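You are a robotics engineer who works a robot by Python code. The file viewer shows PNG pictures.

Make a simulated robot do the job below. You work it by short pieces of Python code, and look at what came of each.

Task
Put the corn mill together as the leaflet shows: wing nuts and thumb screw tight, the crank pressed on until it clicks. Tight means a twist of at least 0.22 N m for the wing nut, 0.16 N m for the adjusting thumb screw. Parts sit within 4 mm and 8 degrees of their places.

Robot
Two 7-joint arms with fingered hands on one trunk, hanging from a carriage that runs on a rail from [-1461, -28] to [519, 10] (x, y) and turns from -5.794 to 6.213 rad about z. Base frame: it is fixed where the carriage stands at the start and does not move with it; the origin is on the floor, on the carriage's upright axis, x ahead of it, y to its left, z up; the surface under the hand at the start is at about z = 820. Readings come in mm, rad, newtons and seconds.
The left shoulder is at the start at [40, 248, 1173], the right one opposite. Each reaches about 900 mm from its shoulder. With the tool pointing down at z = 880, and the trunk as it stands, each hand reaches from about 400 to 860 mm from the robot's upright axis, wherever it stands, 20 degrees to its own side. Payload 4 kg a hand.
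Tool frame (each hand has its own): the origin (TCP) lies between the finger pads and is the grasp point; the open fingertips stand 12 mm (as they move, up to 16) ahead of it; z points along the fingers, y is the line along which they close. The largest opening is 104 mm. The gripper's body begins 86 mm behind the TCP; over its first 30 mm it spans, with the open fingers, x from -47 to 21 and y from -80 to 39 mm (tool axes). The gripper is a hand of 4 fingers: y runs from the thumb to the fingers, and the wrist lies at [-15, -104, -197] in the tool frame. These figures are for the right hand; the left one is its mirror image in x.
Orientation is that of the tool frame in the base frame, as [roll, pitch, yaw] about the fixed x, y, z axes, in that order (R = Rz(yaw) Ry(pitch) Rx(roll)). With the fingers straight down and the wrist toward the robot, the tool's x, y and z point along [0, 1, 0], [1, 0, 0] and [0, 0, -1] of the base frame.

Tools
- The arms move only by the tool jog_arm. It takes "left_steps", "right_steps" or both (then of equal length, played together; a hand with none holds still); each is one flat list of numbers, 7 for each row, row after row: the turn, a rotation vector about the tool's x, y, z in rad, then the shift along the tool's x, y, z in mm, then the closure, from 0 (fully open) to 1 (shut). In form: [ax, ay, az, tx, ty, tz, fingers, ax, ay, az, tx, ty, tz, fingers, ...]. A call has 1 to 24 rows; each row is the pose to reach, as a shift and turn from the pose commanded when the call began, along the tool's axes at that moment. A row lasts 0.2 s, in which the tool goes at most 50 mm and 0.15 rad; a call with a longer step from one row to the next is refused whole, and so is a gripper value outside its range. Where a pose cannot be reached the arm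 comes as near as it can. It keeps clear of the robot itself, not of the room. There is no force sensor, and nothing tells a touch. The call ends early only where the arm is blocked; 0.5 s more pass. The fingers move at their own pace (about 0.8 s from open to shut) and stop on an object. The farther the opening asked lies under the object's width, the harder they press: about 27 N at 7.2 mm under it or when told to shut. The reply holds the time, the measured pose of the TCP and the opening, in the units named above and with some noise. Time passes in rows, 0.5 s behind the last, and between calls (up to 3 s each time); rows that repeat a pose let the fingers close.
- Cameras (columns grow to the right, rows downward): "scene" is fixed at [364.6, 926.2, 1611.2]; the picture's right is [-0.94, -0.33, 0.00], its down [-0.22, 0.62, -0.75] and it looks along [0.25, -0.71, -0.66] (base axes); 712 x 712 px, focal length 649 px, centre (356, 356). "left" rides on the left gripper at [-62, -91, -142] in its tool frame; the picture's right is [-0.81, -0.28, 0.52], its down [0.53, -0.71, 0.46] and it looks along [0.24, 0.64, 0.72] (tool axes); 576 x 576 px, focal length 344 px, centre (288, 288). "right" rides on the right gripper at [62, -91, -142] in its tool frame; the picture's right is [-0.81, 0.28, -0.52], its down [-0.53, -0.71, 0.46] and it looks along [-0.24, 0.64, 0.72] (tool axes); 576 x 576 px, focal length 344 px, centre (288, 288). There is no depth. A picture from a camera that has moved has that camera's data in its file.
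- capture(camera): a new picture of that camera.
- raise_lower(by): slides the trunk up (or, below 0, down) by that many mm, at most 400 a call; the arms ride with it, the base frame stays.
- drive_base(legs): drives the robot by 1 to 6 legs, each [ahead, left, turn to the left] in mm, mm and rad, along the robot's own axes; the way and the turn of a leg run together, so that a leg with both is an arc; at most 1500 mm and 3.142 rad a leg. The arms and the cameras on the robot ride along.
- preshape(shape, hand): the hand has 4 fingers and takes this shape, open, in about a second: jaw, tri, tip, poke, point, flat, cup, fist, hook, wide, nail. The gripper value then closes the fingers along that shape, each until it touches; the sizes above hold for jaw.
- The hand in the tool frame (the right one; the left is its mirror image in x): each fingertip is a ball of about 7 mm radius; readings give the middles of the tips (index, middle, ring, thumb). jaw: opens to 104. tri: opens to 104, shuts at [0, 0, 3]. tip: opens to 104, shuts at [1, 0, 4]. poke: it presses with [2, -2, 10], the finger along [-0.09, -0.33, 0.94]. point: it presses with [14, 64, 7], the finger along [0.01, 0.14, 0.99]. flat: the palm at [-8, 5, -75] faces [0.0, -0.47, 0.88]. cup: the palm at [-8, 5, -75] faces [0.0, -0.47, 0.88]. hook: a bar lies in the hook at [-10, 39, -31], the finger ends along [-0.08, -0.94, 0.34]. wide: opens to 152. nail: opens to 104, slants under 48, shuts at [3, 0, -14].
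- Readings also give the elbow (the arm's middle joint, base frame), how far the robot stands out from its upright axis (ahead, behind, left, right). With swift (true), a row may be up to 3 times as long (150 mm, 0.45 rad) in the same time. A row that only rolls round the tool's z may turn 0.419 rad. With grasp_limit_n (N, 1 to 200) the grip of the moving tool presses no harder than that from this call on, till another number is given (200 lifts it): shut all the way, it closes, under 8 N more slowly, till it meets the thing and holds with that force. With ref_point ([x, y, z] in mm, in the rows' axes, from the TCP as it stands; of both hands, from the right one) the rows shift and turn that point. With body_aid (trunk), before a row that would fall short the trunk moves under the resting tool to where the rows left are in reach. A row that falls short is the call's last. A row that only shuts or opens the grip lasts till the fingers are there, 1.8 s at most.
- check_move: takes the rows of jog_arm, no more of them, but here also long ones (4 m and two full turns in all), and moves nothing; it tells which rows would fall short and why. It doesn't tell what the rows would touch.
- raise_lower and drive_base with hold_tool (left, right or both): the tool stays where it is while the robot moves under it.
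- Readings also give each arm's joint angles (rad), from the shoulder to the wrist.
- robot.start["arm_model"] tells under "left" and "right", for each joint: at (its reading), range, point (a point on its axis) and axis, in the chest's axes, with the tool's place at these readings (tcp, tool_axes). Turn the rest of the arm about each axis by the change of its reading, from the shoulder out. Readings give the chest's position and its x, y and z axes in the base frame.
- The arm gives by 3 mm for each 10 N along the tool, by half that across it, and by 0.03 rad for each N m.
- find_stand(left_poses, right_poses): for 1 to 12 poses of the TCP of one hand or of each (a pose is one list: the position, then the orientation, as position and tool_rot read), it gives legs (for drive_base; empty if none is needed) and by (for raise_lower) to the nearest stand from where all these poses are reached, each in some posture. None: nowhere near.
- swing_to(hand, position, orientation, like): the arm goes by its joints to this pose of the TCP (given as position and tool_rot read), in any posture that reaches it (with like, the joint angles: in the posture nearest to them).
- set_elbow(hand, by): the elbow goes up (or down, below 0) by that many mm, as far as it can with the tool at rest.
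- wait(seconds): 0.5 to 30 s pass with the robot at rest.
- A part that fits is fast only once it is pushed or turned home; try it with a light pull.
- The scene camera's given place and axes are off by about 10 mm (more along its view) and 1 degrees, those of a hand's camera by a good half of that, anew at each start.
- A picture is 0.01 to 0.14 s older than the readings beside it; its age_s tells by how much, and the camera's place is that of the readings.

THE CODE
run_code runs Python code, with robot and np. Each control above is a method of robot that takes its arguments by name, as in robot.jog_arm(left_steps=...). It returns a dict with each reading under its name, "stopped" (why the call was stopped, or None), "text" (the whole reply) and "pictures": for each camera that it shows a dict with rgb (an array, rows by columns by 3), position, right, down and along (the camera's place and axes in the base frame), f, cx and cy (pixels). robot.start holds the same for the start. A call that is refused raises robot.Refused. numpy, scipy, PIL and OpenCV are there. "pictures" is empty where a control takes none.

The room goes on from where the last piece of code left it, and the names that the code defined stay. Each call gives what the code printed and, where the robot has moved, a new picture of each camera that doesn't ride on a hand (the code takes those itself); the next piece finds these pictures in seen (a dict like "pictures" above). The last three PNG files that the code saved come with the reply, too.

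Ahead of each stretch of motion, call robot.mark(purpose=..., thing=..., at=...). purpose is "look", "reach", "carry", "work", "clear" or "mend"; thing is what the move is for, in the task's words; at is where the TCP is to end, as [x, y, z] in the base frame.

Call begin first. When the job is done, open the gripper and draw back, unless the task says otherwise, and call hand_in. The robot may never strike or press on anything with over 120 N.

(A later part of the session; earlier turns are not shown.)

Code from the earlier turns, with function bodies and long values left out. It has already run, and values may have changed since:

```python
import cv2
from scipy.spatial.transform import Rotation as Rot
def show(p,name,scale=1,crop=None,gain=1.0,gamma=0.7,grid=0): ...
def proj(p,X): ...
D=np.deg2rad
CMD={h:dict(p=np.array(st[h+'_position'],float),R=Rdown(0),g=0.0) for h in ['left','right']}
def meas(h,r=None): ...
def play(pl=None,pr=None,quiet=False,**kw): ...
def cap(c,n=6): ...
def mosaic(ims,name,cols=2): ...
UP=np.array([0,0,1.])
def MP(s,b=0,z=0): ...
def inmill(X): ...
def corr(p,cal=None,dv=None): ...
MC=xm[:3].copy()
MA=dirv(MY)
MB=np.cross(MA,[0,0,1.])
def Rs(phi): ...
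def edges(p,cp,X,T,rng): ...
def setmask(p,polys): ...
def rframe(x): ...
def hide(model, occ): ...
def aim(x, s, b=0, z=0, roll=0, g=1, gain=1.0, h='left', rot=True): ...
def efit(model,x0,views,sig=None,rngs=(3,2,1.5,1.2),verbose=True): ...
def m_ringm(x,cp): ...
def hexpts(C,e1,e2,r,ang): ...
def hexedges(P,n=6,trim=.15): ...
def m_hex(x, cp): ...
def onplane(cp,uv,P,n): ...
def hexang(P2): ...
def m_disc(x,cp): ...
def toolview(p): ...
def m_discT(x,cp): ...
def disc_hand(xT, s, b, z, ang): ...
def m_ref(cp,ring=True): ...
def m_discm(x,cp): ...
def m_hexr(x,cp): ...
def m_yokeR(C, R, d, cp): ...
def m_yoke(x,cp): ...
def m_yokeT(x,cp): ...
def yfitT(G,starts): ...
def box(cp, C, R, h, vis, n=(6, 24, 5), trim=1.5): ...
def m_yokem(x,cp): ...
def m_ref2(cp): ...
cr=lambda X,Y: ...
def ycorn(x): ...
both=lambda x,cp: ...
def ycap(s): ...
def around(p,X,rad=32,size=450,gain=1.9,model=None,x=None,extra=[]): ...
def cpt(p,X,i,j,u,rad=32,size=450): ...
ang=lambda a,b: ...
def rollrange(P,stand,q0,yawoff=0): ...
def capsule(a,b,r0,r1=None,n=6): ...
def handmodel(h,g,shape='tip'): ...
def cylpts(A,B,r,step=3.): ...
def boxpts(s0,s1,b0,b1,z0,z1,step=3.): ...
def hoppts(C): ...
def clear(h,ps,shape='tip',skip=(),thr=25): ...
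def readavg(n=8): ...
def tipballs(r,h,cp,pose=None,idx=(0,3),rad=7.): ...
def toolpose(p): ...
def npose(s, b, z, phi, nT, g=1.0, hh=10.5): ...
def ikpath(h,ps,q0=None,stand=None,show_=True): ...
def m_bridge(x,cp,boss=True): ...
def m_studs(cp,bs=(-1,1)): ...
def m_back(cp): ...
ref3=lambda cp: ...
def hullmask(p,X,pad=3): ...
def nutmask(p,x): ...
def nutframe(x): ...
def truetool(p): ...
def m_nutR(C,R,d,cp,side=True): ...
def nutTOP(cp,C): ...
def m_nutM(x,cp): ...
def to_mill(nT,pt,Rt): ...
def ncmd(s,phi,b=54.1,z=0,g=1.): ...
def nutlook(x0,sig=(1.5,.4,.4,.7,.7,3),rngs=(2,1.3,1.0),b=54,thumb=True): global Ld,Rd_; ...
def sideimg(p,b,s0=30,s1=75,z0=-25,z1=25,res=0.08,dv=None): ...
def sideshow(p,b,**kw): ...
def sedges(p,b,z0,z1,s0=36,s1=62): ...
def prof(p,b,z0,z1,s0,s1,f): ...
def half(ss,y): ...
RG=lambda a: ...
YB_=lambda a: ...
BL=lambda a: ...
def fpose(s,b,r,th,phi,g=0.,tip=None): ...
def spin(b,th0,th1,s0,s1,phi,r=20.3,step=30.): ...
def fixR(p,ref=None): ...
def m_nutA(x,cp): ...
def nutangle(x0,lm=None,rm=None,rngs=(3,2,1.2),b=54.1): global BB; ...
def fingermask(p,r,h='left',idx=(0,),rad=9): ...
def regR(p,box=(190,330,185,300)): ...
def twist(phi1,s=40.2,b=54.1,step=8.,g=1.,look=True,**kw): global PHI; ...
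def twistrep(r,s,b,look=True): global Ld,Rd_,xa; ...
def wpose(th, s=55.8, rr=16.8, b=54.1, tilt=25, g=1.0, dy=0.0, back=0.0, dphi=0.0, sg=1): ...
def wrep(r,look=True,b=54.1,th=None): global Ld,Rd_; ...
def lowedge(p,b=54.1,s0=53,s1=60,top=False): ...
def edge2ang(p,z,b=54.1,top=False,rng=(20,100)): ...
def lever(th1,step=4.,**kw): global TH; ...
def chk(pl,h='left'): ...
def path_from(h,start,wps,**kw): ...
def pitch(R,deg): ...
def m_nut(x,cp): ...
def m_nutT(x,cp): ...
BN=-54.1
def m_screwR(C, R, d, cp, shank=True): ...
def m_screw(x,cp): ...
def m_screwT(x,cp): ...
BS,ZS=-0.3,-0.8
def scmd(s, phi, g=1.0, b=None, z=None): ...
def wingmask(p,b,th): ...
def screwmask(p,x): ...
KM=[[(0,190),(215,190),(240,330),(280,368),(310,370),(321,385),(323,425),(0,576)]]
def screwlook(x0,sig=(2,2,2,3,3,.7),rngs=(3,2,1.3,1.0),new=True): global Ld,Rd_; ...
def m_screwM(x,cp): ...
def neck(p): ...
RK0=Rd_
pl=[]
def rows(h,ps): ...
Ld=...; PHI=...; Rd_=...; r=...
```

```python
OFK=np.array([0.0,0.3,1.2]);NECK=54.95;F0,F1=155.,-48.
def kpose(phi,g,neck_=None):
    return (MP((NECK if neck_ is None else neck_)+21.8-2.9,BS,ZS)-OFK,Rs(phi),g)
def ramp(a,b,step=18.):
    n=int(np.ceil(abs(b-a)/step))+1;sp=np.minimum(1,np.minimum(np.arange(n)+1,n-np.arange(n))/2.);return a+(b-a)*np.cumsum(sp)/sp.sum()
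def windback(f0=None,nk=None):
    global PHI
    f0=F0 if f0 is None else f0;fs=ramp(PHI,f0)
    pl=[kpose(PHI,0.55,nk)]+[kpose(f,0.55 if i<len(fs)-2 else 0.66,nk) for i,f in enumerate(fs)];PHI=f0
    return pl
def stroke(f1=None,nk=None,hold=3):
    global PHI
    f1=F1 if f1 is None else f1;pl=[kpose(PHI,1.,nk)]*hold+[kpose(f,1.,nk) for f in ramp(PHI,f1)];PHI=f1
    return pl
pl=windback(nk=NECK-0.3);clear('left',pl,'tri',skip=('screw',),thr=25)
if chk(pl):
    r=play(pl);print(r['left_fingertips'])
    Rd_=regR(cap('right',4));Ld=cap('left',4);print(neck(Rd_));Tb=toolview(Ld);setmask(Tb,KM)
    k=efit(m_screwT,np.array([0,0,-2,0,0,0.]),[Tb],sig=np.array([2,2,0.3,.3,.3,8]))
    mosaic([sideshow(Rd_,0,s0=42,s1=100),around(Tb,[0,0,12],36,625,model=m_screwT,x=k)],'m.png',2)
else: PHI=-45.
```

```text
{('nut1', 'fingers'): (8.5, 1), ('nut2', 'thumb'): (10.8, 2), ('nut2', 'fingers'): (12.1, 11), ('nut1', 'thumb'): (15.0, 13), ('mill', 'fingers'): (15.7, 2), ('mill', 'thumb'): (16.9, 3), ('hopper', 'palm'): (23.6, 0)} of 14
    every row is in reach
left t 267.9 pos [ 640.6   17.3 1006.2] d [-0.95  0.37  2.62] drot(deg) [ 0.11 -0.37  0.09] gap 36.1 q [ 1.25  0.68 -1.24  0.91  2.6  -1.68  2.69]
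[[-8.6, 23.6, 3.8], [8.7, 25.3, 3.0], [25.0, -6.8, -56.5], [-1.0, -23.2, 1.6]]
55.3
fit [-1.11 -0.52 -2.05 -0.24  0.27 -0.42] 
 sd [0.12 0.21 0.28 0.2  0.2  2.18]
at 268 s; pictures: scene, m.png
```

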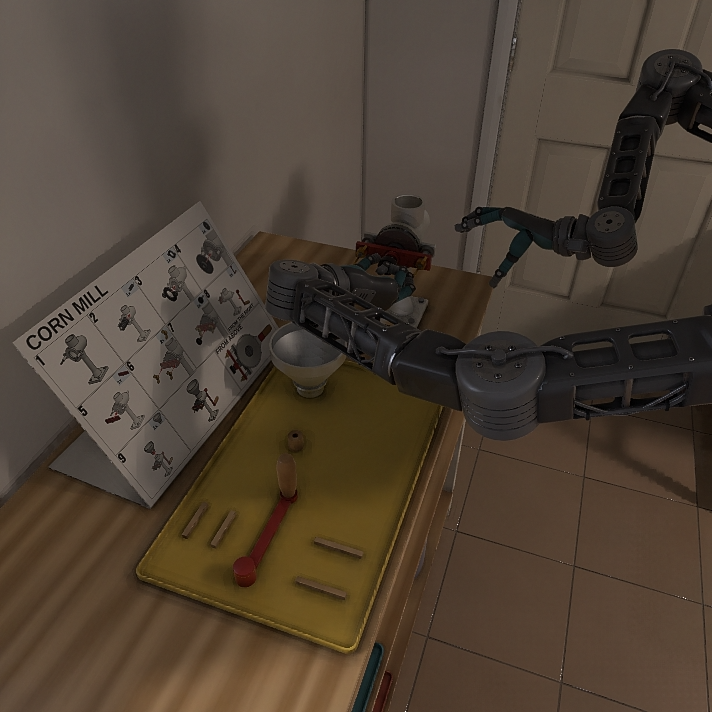

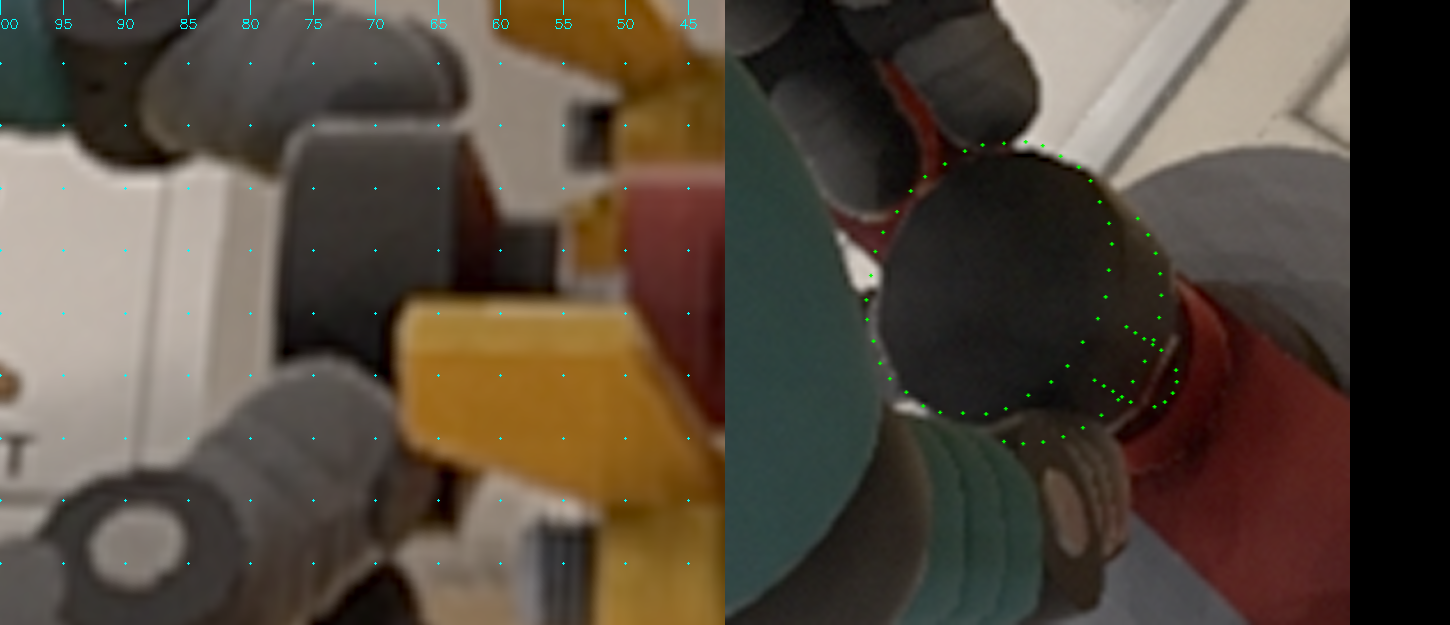

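```python
OFK=np.array([0.0,0.3,1.8]);NECK=54.8
pl=stroke()
r=play(pl,grasp_limit_n=14);print(r['left_fingertips'])
Rd_=regR(cap('right',4));Ld=cap('left',4);print(neck(Rd_));Tb=toolview(Ld)
mosaic([sideshow(Rd_,0,s0=42,s1=100),around(Tb,[0,0,12],36,625,model=m_screwT,x=[0,0,-2,0,0,0])],'m.png',2)
```

```text
left t 272.6 pos [ 644.7   17.5 1005.4] d [3.15 0.42 2.42] drot(deg) [-0.02 -0.8   0.14] gap 21.6 q [ 0.76  0.9  -1.11  1.45  0.69  0.81  1.29]
[[-9.0, 15.8, 3.5], [9.2, 16.2, 3.3], [25.0, -5.3, -65.9], [2.5, -22.0, 2.5]]
54.6
at 273 s; pictures: scene, m.png
```

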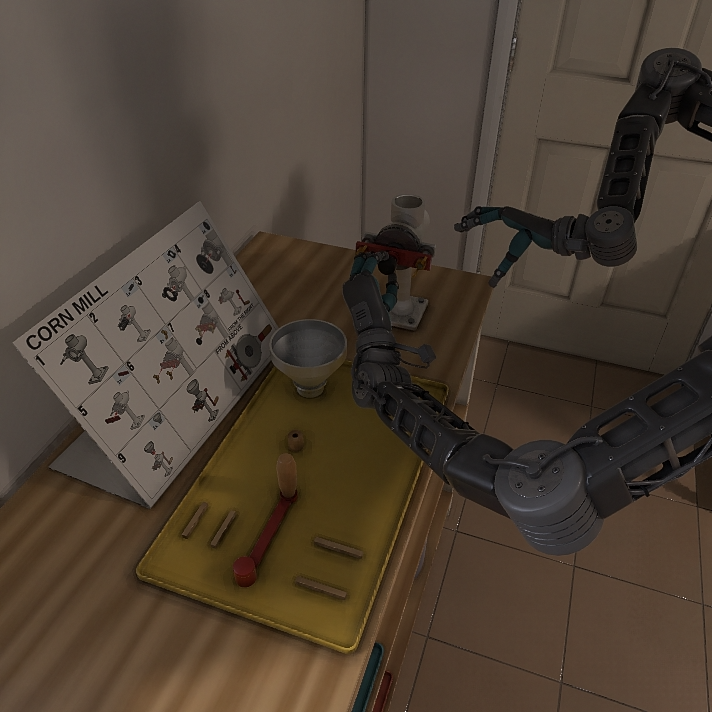

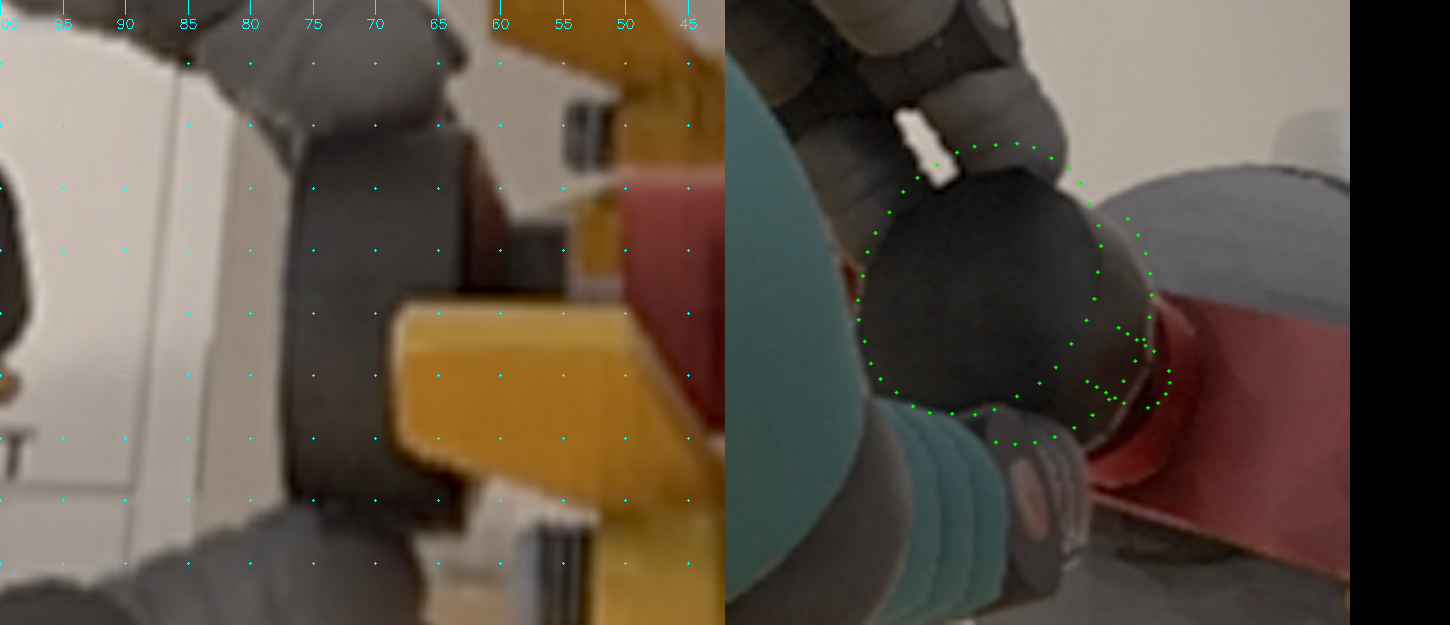

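```python
def gapK(p):
    a,ss,zs=sideimg(p,-4,44,60,4,6.5,0.05);rg=RG(a).mean(0);lum=a.mean(2).mean(0)
    g=np.gradient(cv2.GaussianBlur(lum[None],(0,0),8)[0]);nk=ss[np.argmax(g)]
    a,ss,zs=sideimg(p,-4,44,56,7,10.,0.05);y=(a[...,0]/(a[...,1]+1)).mean(0);g=np.gradient(cv2.GaussianBlur(y[None],(0,0),8)[0])
    return round(float(nk),2),round(float(ss[np.argmax(g)]),2)
print(gapK(RK0),gapK(Rd_))
OFK=np.array([0.8,0.3,2.2]);NECK=54.6;ims=[]
for i in range(3):
    NECK-=0.35
    r=play(windback(),quiet=True);d1=meas('left')[0]-CMD['left']['p']
    if r['stopped']: break
    r=play(stroke(),quiet=True);NECK-=0.35
    Rd_=regR(cap('right',4));print(i,d1,meas('left')[0]-CMD['left']['p'],r['left_finger_gap'],r['left_fingertips'],gapK(Rd_),Rd_['shift'],r['chest position'],r['left_joint angles'])
    ims.append(sideshow(Rd_,0,s0=42,s1=90))
    if r['stopped'] or r['left_finger_gap']<15: break
mosaic(ims,'m.png',3)
```

```text
(55.6, 49.6) (54.6, 50.2)
0 [-0.76 -0.93  3.32] [ 2.24 -0.03  2.52] 20.8 [[-9.4, 15.9, 4.1], [9.1, 15.7, 4.5], [25.5, -3.4, -65.4], [1.9, -20.1, 2.9]] (53.85, 50.6) [-0.95  1.38] [1.1, 0.4, 1173.6] [0.759, 0.909, -1.122, 1.466, 0.707, 0.794, 1.279]
1 [-0.37  0.87  3.32] [ 1.63 -0.93  1.92] 20.9 [[-8.0, 17.1, 4.4], [9.0, 18.3, 4.2], [25.2, -4.0, -66.1], [4.5, -20.0, 2.2]] (52.75, 49.95) [-0.64  1.39] [1.3, -0.9, 1173.3] [0.742, 0.904, -1.1, 1.47, 0.689, 0.789, 1.29]
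2 [-1.08  1.07  2.62] [1.12 1.37 1.82] 22.9 [[-9.4, 16.6, 3.8], [8.7, 17.6, 3.6], [25.0, -3.8, -65.4], [3.1, -20.3, 1.2]] (52.25, 49.95) [-0.68  1.39] [2.7, 0.4, 1173.1] [0.733, 0.894, -1.08, 1.457, 0.66, 0.792, 1.307]
at 297 s; pictures: scene, m.png
```

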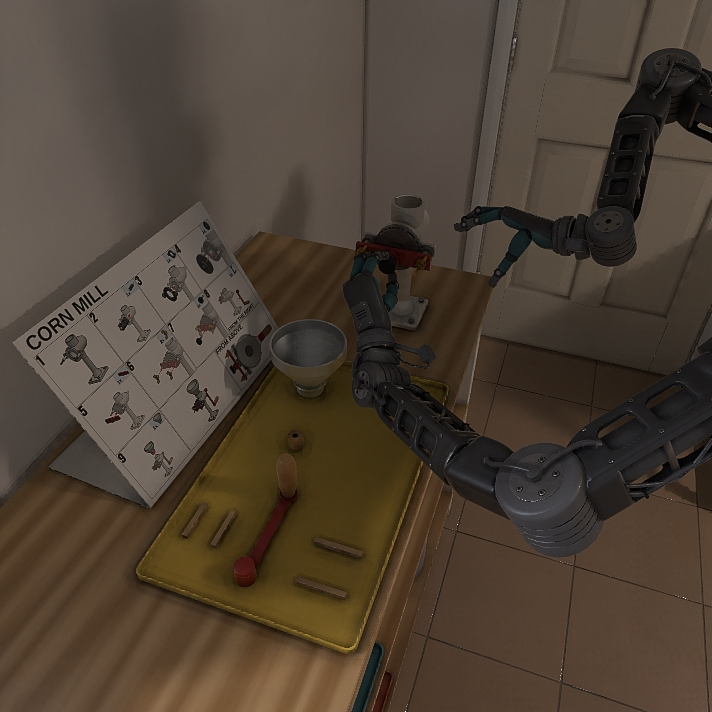

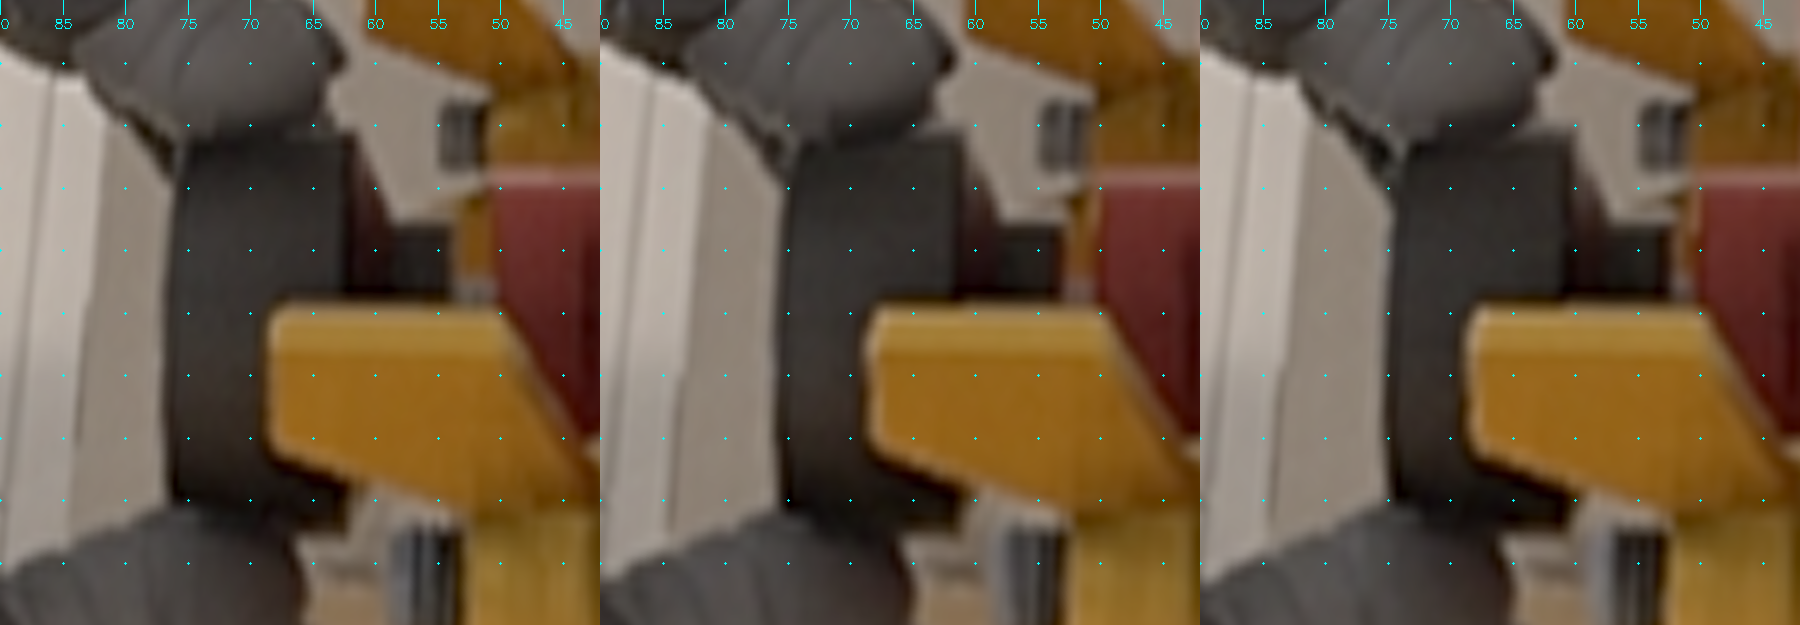

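```python
NECK=52.25;ims=[];last=52.25
for i in range(2):
    NECK-=0.35
    r=play(windback(),quiet=True);d1=meas('left')[0]-CMD['left']['p']
    if r['stopped']: break
    r=play(stroke(),quiet=True);NECK-=0.35
    Rd_=regR(cap('right',4));Ld=cap('left',4);p,R=meas('left');gk=gapK(Rd_)
    print(i,d1,p-CMD['left']['p'],np.rad2deg(Rot.from_matrix(R@CMD['left']['R'].T).as_rotvec()),r['left_finger_gap'],r['left_fingertips'],gk,Rd_['shift'])
    ims+=[sideshow(Rd_,0,s0=42,s1=90),around(toolview(Ld),[0,0,8],36,600)]
    f=r['left_fingertips']
    if r['stopped'] or r['left_finger_gap']<15 or (f[0][0]+f[1][0])/2-f[3][0]>2.5: break
mosaic(ims,'m.png',2)
```

```text
0 [0.2  0.12 2.52] [3.6  0.32 3.72] [ 0.03 -0.92  0.44] 19.7 [[-8.7, 14.8, 5.3], [9.2, 15.1, 5.2], [25.6, -4.9, -64.8], [2.7, -22.1, 1.9]] (51.6, 50.55) [-0.83  1.63]
1 [-0.51  0.62  3.72] [0.39 0.92 5.72] [ 0.06 -0.63  0.06] 21.9 [[-7.4, 14.0, 3.2], [10.2, 16.7, 4.3], [24.8, -4.2, -66.4], [-2.9, -21.1, 2.1]] (50.7, 51.55) [-0.37  0.48]
at 314 s; pictures: scene, m.png
```

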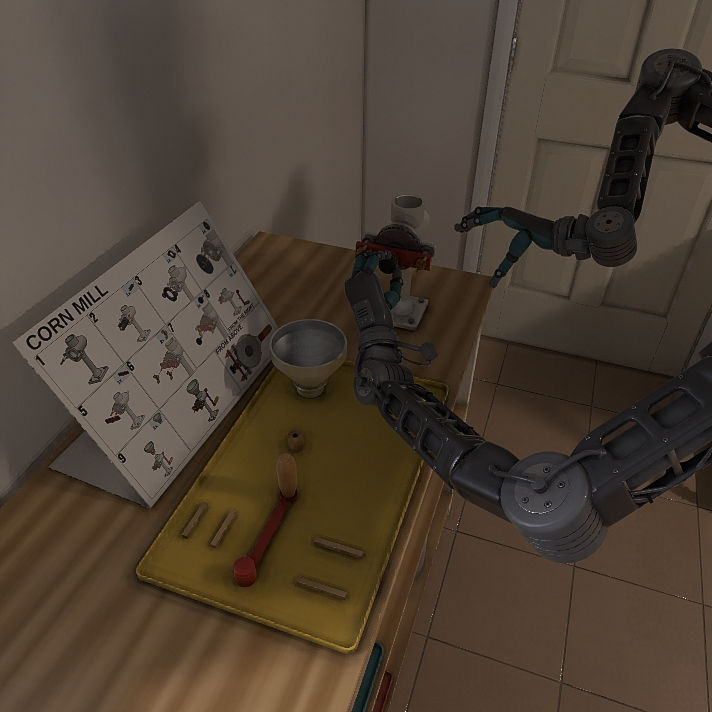

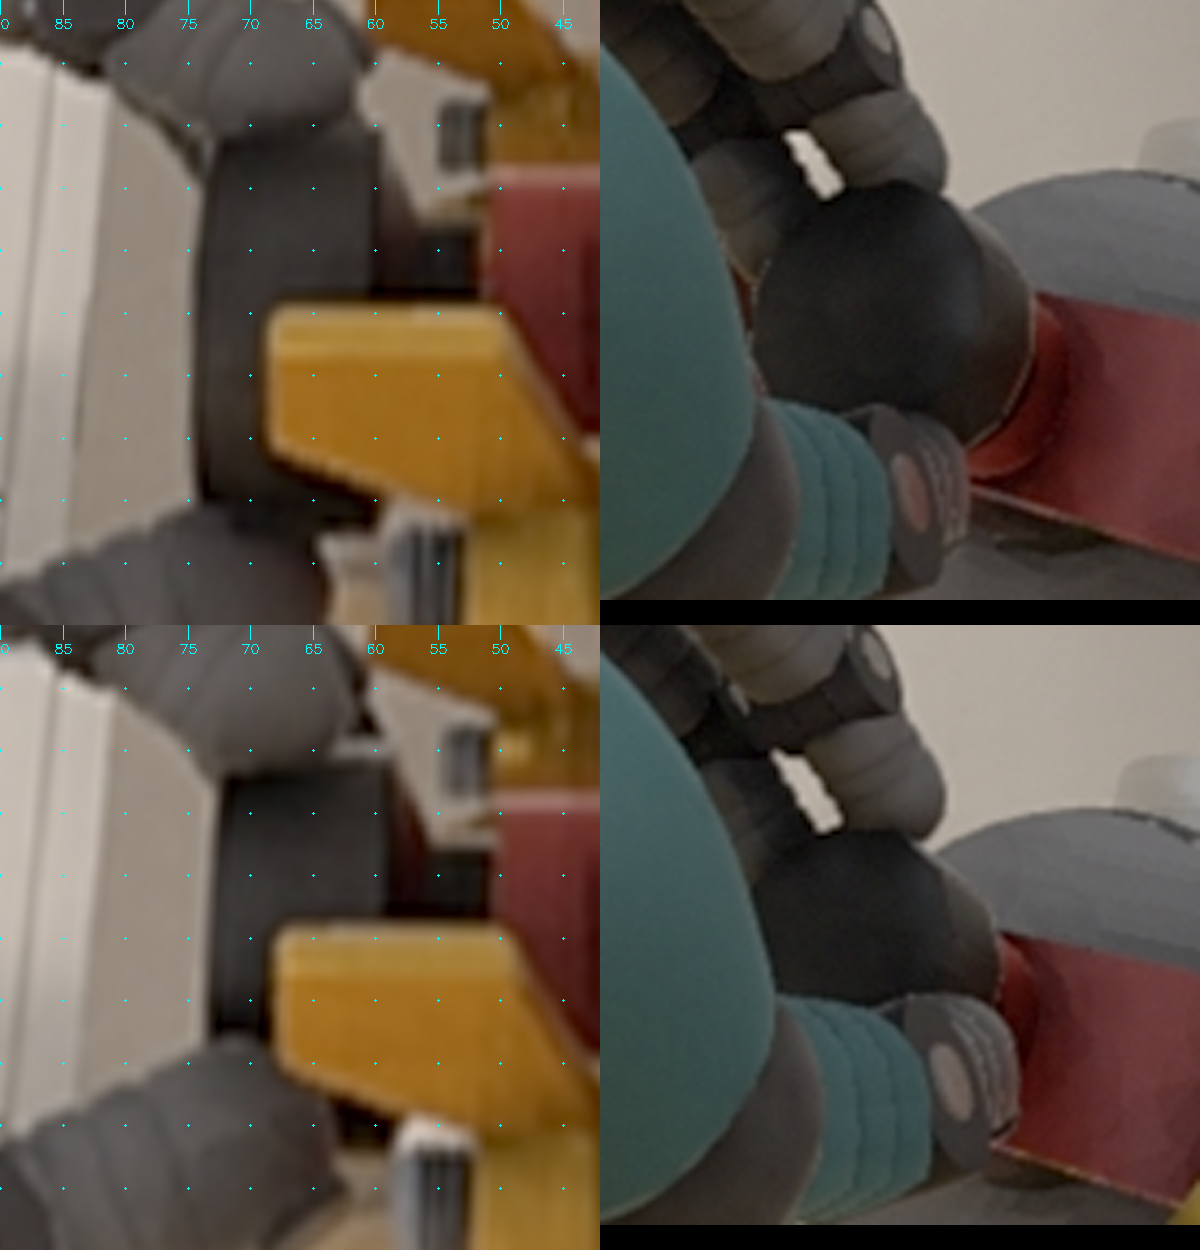

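```python
NECK=50.3;OFK=np.array([0.0,0.5,2.6])
r=play(windback(70.));print(r['left_fingertips'])
def krep(r):
    global Ld,Rd_,Tb
    p,R=meas('left',r);f=r['left_fingertips'];Ld=cap('left',6);Rd_=regR(cap('right',4));Tb=toolview(Ld);p2,R2=toolpose(Ld)
    print('phi',PHI,'t',r['time'],'d(tool)',R.T@((p+p2)/2-CMD['left']['p']-OFK),'drot',np.rad2deg(Rot.from_matrix(R@CMD['left']['R'].T).as_rotvec()),np.rad2deg(Rot.from_matrix(R2@CMD['left']['R'].T).as_rotvec()),'gap',r['left_finger_gap'],f[0],f[1],f[3],'twist',round((f[0][0]+f[1][0])/2-f[3][0],1))
    KV.append((PHI,Ld,Rd_))
def knobflat(p,s=71.,res=0.06,half=20):
    # the knob's face, rectified: right is -b (seen from the front), up is up
    t=np.arange(-half,half,res);B_,Z_=np.meshgrid(-t,-t);X=MC+s*MA+(B_[...,None]+BS)*MB+(Z_[...,None]+ZS)*UP
    uv=proj(corr(p),X)-.5;a=cv2.remap(p['rgbf'],uv[...,0].astype(np.float32),uv[...,1].astype(np.float32),cv2.INTER_CUBIC)
    return (np.clip(a*2.6/255,0,1)**0.6*255).astype(np.uint8)
KV=[];krep(r)
r=play([kpose(PHI,1.)]*5,grasp_limit_n=27,quiet=True);krep(r)
mosaic([knobflat(v[1],65,half=24) for v in KV],'m.png',2)
```

```text
left t 316.3 pos [ 640.5   12.  1004.3] d [-1.13 -0.38  2.12] drot(deg) [-0.2  -0.29  0.24] gap 35.4 q [ 1.15  1.07 -1.23  1.7   1.94 -0.72  1.99]
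[[-9.3, 23.3, 4.7], [8.9, 24.4, 3.7], [24.7, -6.5, -56.1], [-0.2, -24.6, 2.3]]
phi 70.0 t 316.3 d(tool) [1.46 0.32 0.2 ] drot [-0.2  -0.29  0.24] [-0.24 -0.31  0.17] gap 35.4 [-9.3, 23.3, 4.7] [8.9, 24.4, 3.7] [-0.2, -24.6, 2.3] twist -0.0
phi 70.0 t 317.8 d(tool) [1.58 0.19 0.38] drot [-0.2  -0.29  0.24] [-0.23 -0.32  0.17] gap 23.8 [-9.0, 20.0, 3.7] [8.7, 18.5, 2.8] [0.0, -19.4, 2.5] twist -0.2
at 318 s; pictures: scene, m.png
```

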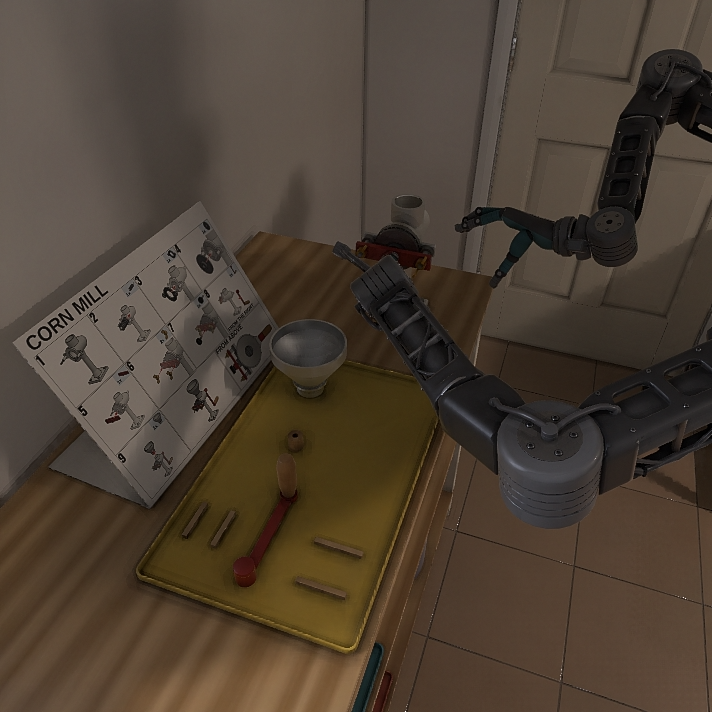

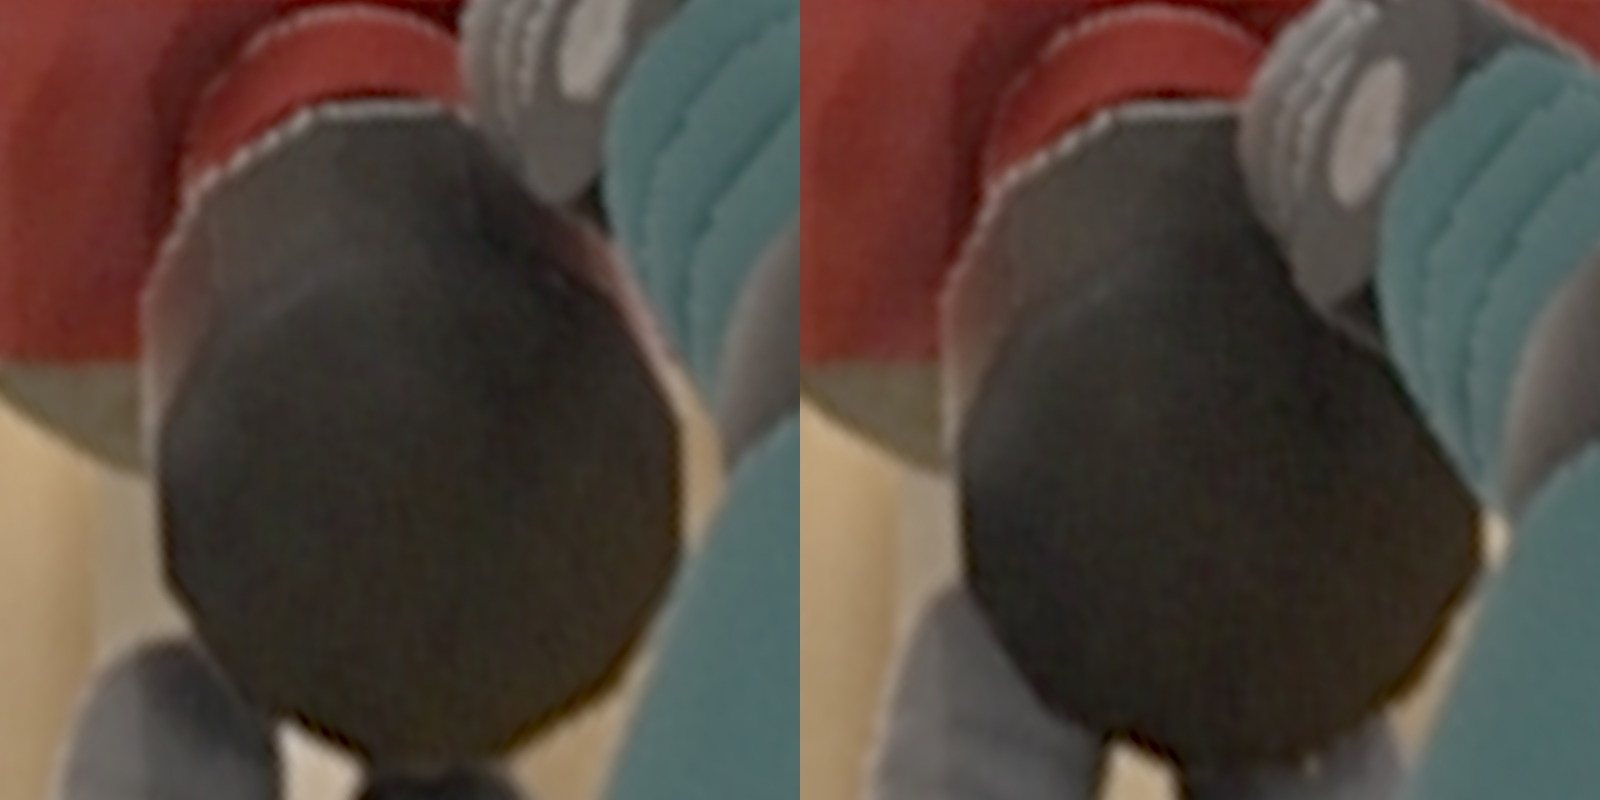

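```python
def knobang(p,s=58.7,res=0.08,half=22):
    t=np.arange(-half,half,res);B_,Z_=np.meshgrid(-t,-t);X=MC+s*MA+(B_[...,None]+BS)*MB+(Z_[...,None]+ZS)*UP
    cp=corr(p);uv=proj(cp,X)-.5;a=cv2.remap(p['rgbf'],uv[...,0].astype(np.float32),uv[...,1].astype(np.float32),cv2.INTER_CUBIC)
    y=cv2.GaussianBlur(a[...,0],(0,0),5);gx=cv2.Sobel(y,cv2.CV_32F,1,0);gy=cv2.Sobel(y,cv2.CV_32F,0,1)
    c=inmill(cp['position']);a0=np.arctan2(-c[2],-c[1]);ang=np.arctan2(-Z_,-B_);rr=np.hypot(B_,Z_)
    da=np.angle(np.exp(1j*(ang-a0)));m=(rr>12.5)&(rr<18.5)&(da>D(-75))&(da<D(15))
    g=(gx+1j*gy)[m];z=(np.abs(g)**2*np.exp(12j*np.angle(g))).sum()
    return round(float(np.rad2deg(np.angle(z))/12),1),round(float(abs(z)/(np.abs(g)**2).sum()),2)
print([knobang(v[1]) for v in KV])
def ktwist(f1,step=4.):
    global PHI
    n=int(np.ceil(abs(f1-PHI)/step));r=play([kpose(f,1.) for f in np.linspace(PHI,f1,n+1)[1:]],quiet=True);PHI=f1;krep(r);print('  knob (clockwise +, mod 30)',knobang(Ld))
    mosaic([knobflat(v[1],62,half=24,res=0.08) for v in KV[-3:]],'m.png',3)
ktwist(56.)
```

```text
[(-2.5, 0.04), (0.1, 0.08)]
phi 56.0 t 319.1 d(tool) [3.87 0.74 0.28] drot [ 0.01  0.14 -0.2 ] [ 0.06  0.15 -0.17] gap 21.9 [-9.0, 20.0, 3.7] [8.6, 15.4, 2.6] [-4.7, -17.8, 2.4] twist 4.5
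  knob (clockwise +, mod 30) (-4.5, 0.25)
at 319 s; pictures: scene, m.png
```

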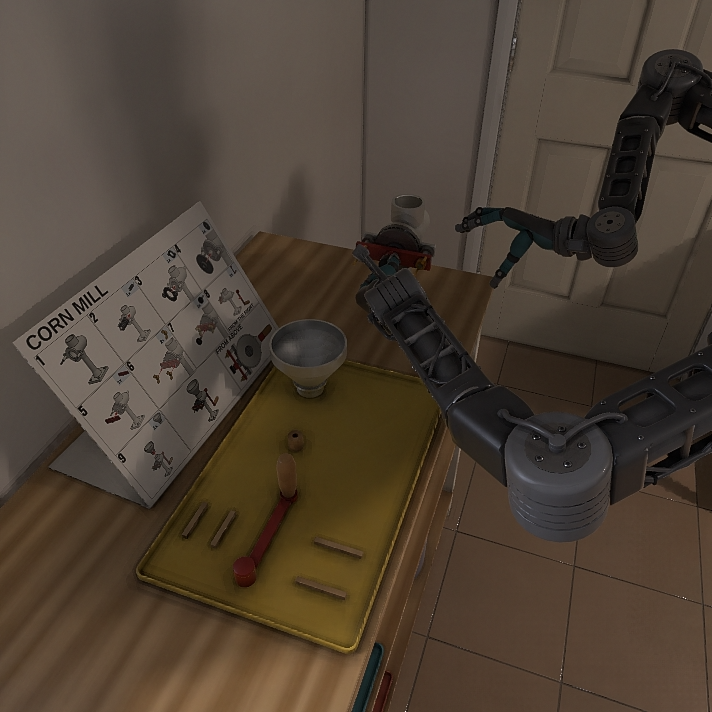

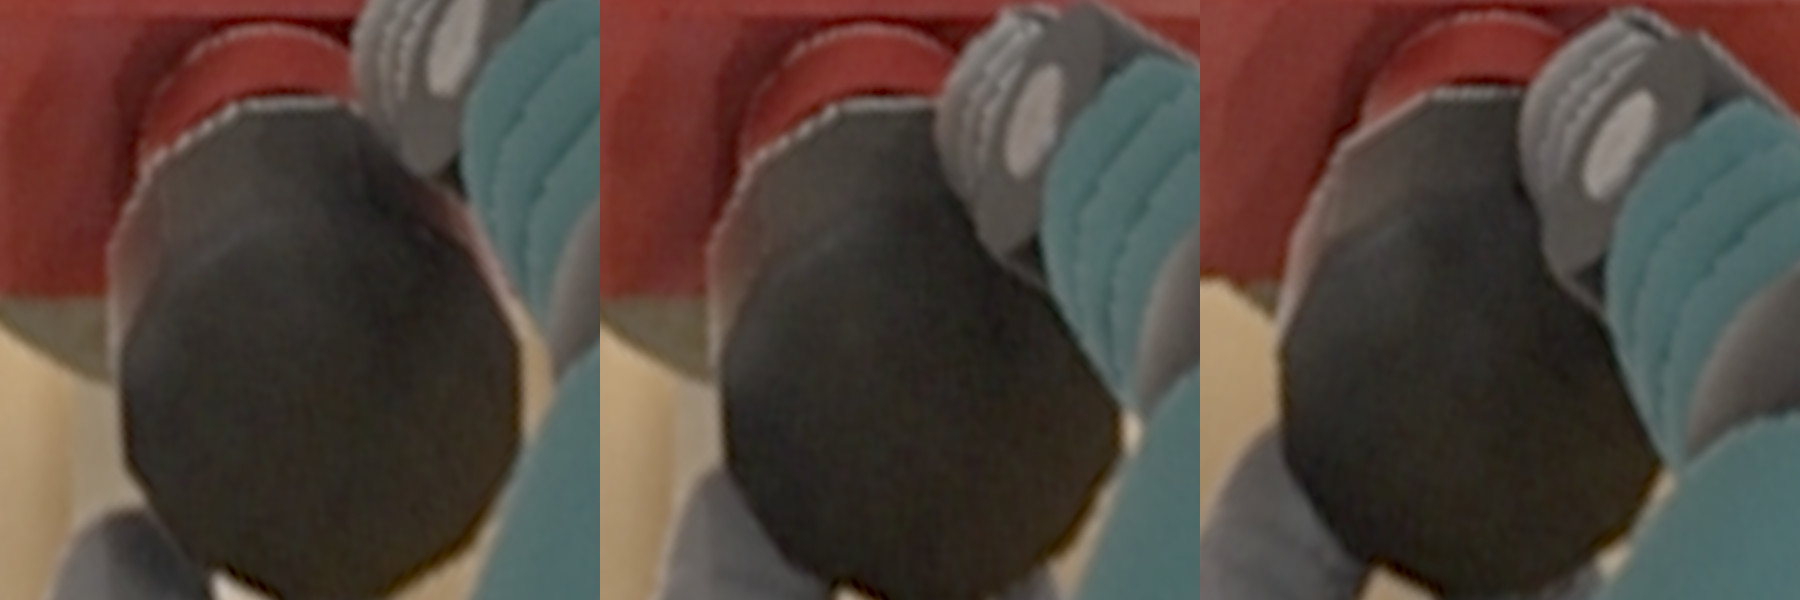

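```python
ktwist(42.)
```

```text
phi 42.0 t 320.3 d(tool) [5.05 0.07 1.59] drot [ 0.19  0.56 -0.27] [-0.    0.48 -0.13] gap 21.9 [-8.5, 21.0, 4.5] [9.2, 14.3, 3.1] [-3.9, -17.6, 2.3] twist 4.2
  knob (clockwise +, mod 30) (-1.2, 0.14)
at 320 s; pictures: scene, m.png
```

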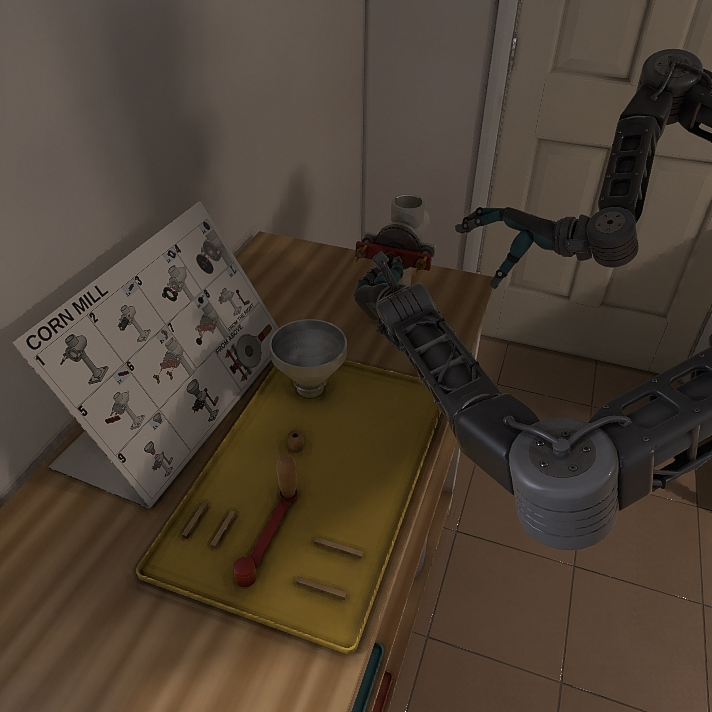

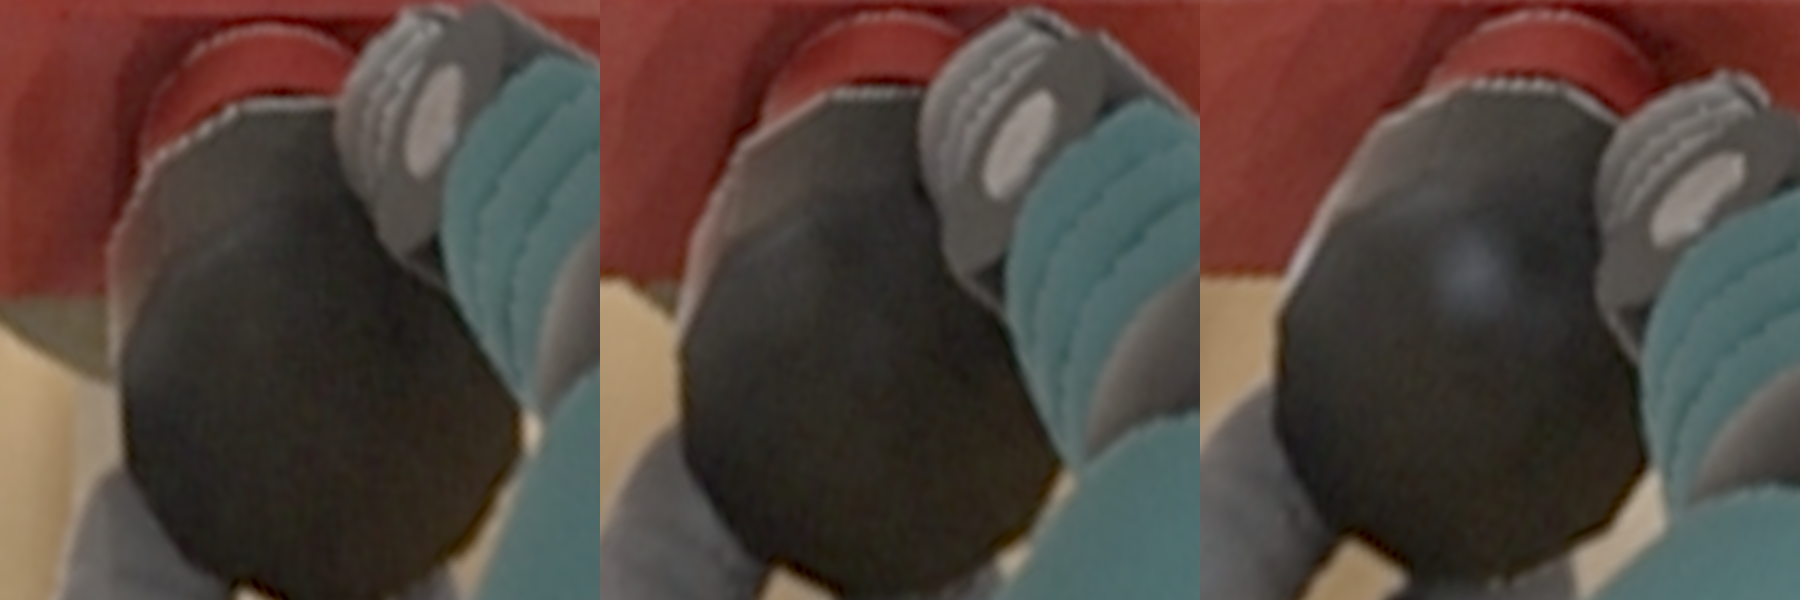

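```python
ktwist(31.)
```

```text
phi 31.0 t 321.3 d(tool) [ 8.16  4.56 -1.68] drot [0.84 0.85 0.25] [0.78 0.75 0.29] gap 11.0 [-8.3, 17.1, 5.3] [9.8, 10.5, 2.6] [8.6, 4.7, -5.6] twist -7.8
  knob (clockwise +, mod 30) (-1.7, 0.05)
at 321 s; pictures: scene, m.png
```

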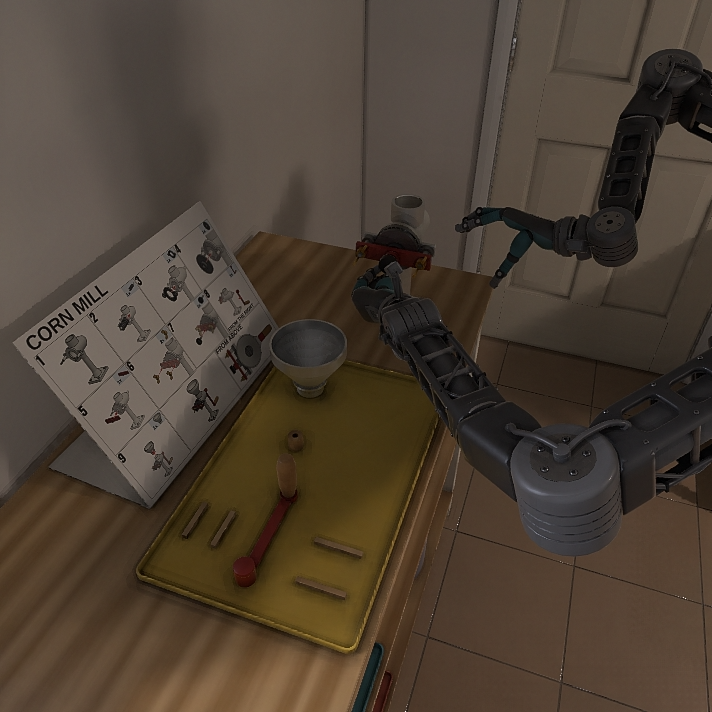

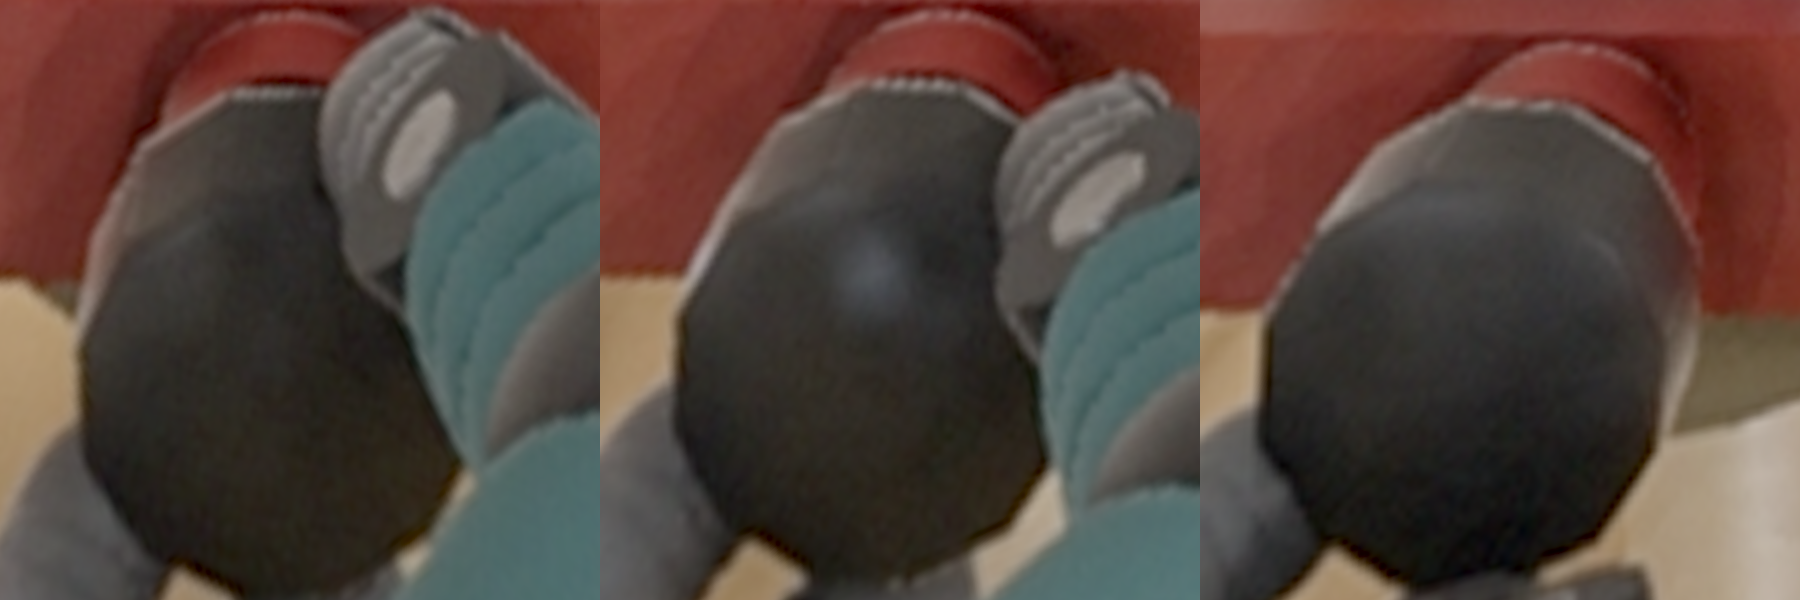

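```python
c=CMD['left'];lat=c['R']@[6,6,0]
robot.mark(purpose='clear',thing='thumb screw',at=[float(v) for v in c['p']+lat+MA*45])
r=play([(c['p']+lat*f+MA*s,c['R'],g) for f,s,g in ((0.6,1.5,1),(1,5,1),(1,11,1),(1,20,1),(1,32,0.8),(1,45,0.5),(1,50,0.45))],grasp_limit_n=5);print(r['left_fingertips'])
Ld=cap('left');Rd_=regR(cap('right'));Sd=cap('scene')
print(knobang(Ld),gapK(Rd_));z=lowedge(Rd_,BN);print('near nut',edge2ang(Rd_,z,BN))
mosaic([knobflat(KV[-1][1],62,half=24,res=0.08),knobflat(Ld,62,half=24,res=0.08),around(Rd_,MP(45,0,0),55,600)],'m.png',3);show(Ld,'l.png',2,gain=1.6)
```

```text
left t 323.2 pos [641.4  63.4 996. ] d [-1.38  0.99  2.05] drot(deg) [-0.1  -0.36  0.36] gap 52.3 q [ 0.83  1.22 -1.07  1.83  1.99 -0.24  1.28]
[[-8.8, 35.1, 4.4], [9.1, 34.8, 4.4], [25.6, -7.7, -55.3], [0.0, -36.0, 3.2]]
(0.4, 0.33) (50.75, 49.85)
near nut 63.75
at 323 s; pictures: scene, m.png, l.png
```

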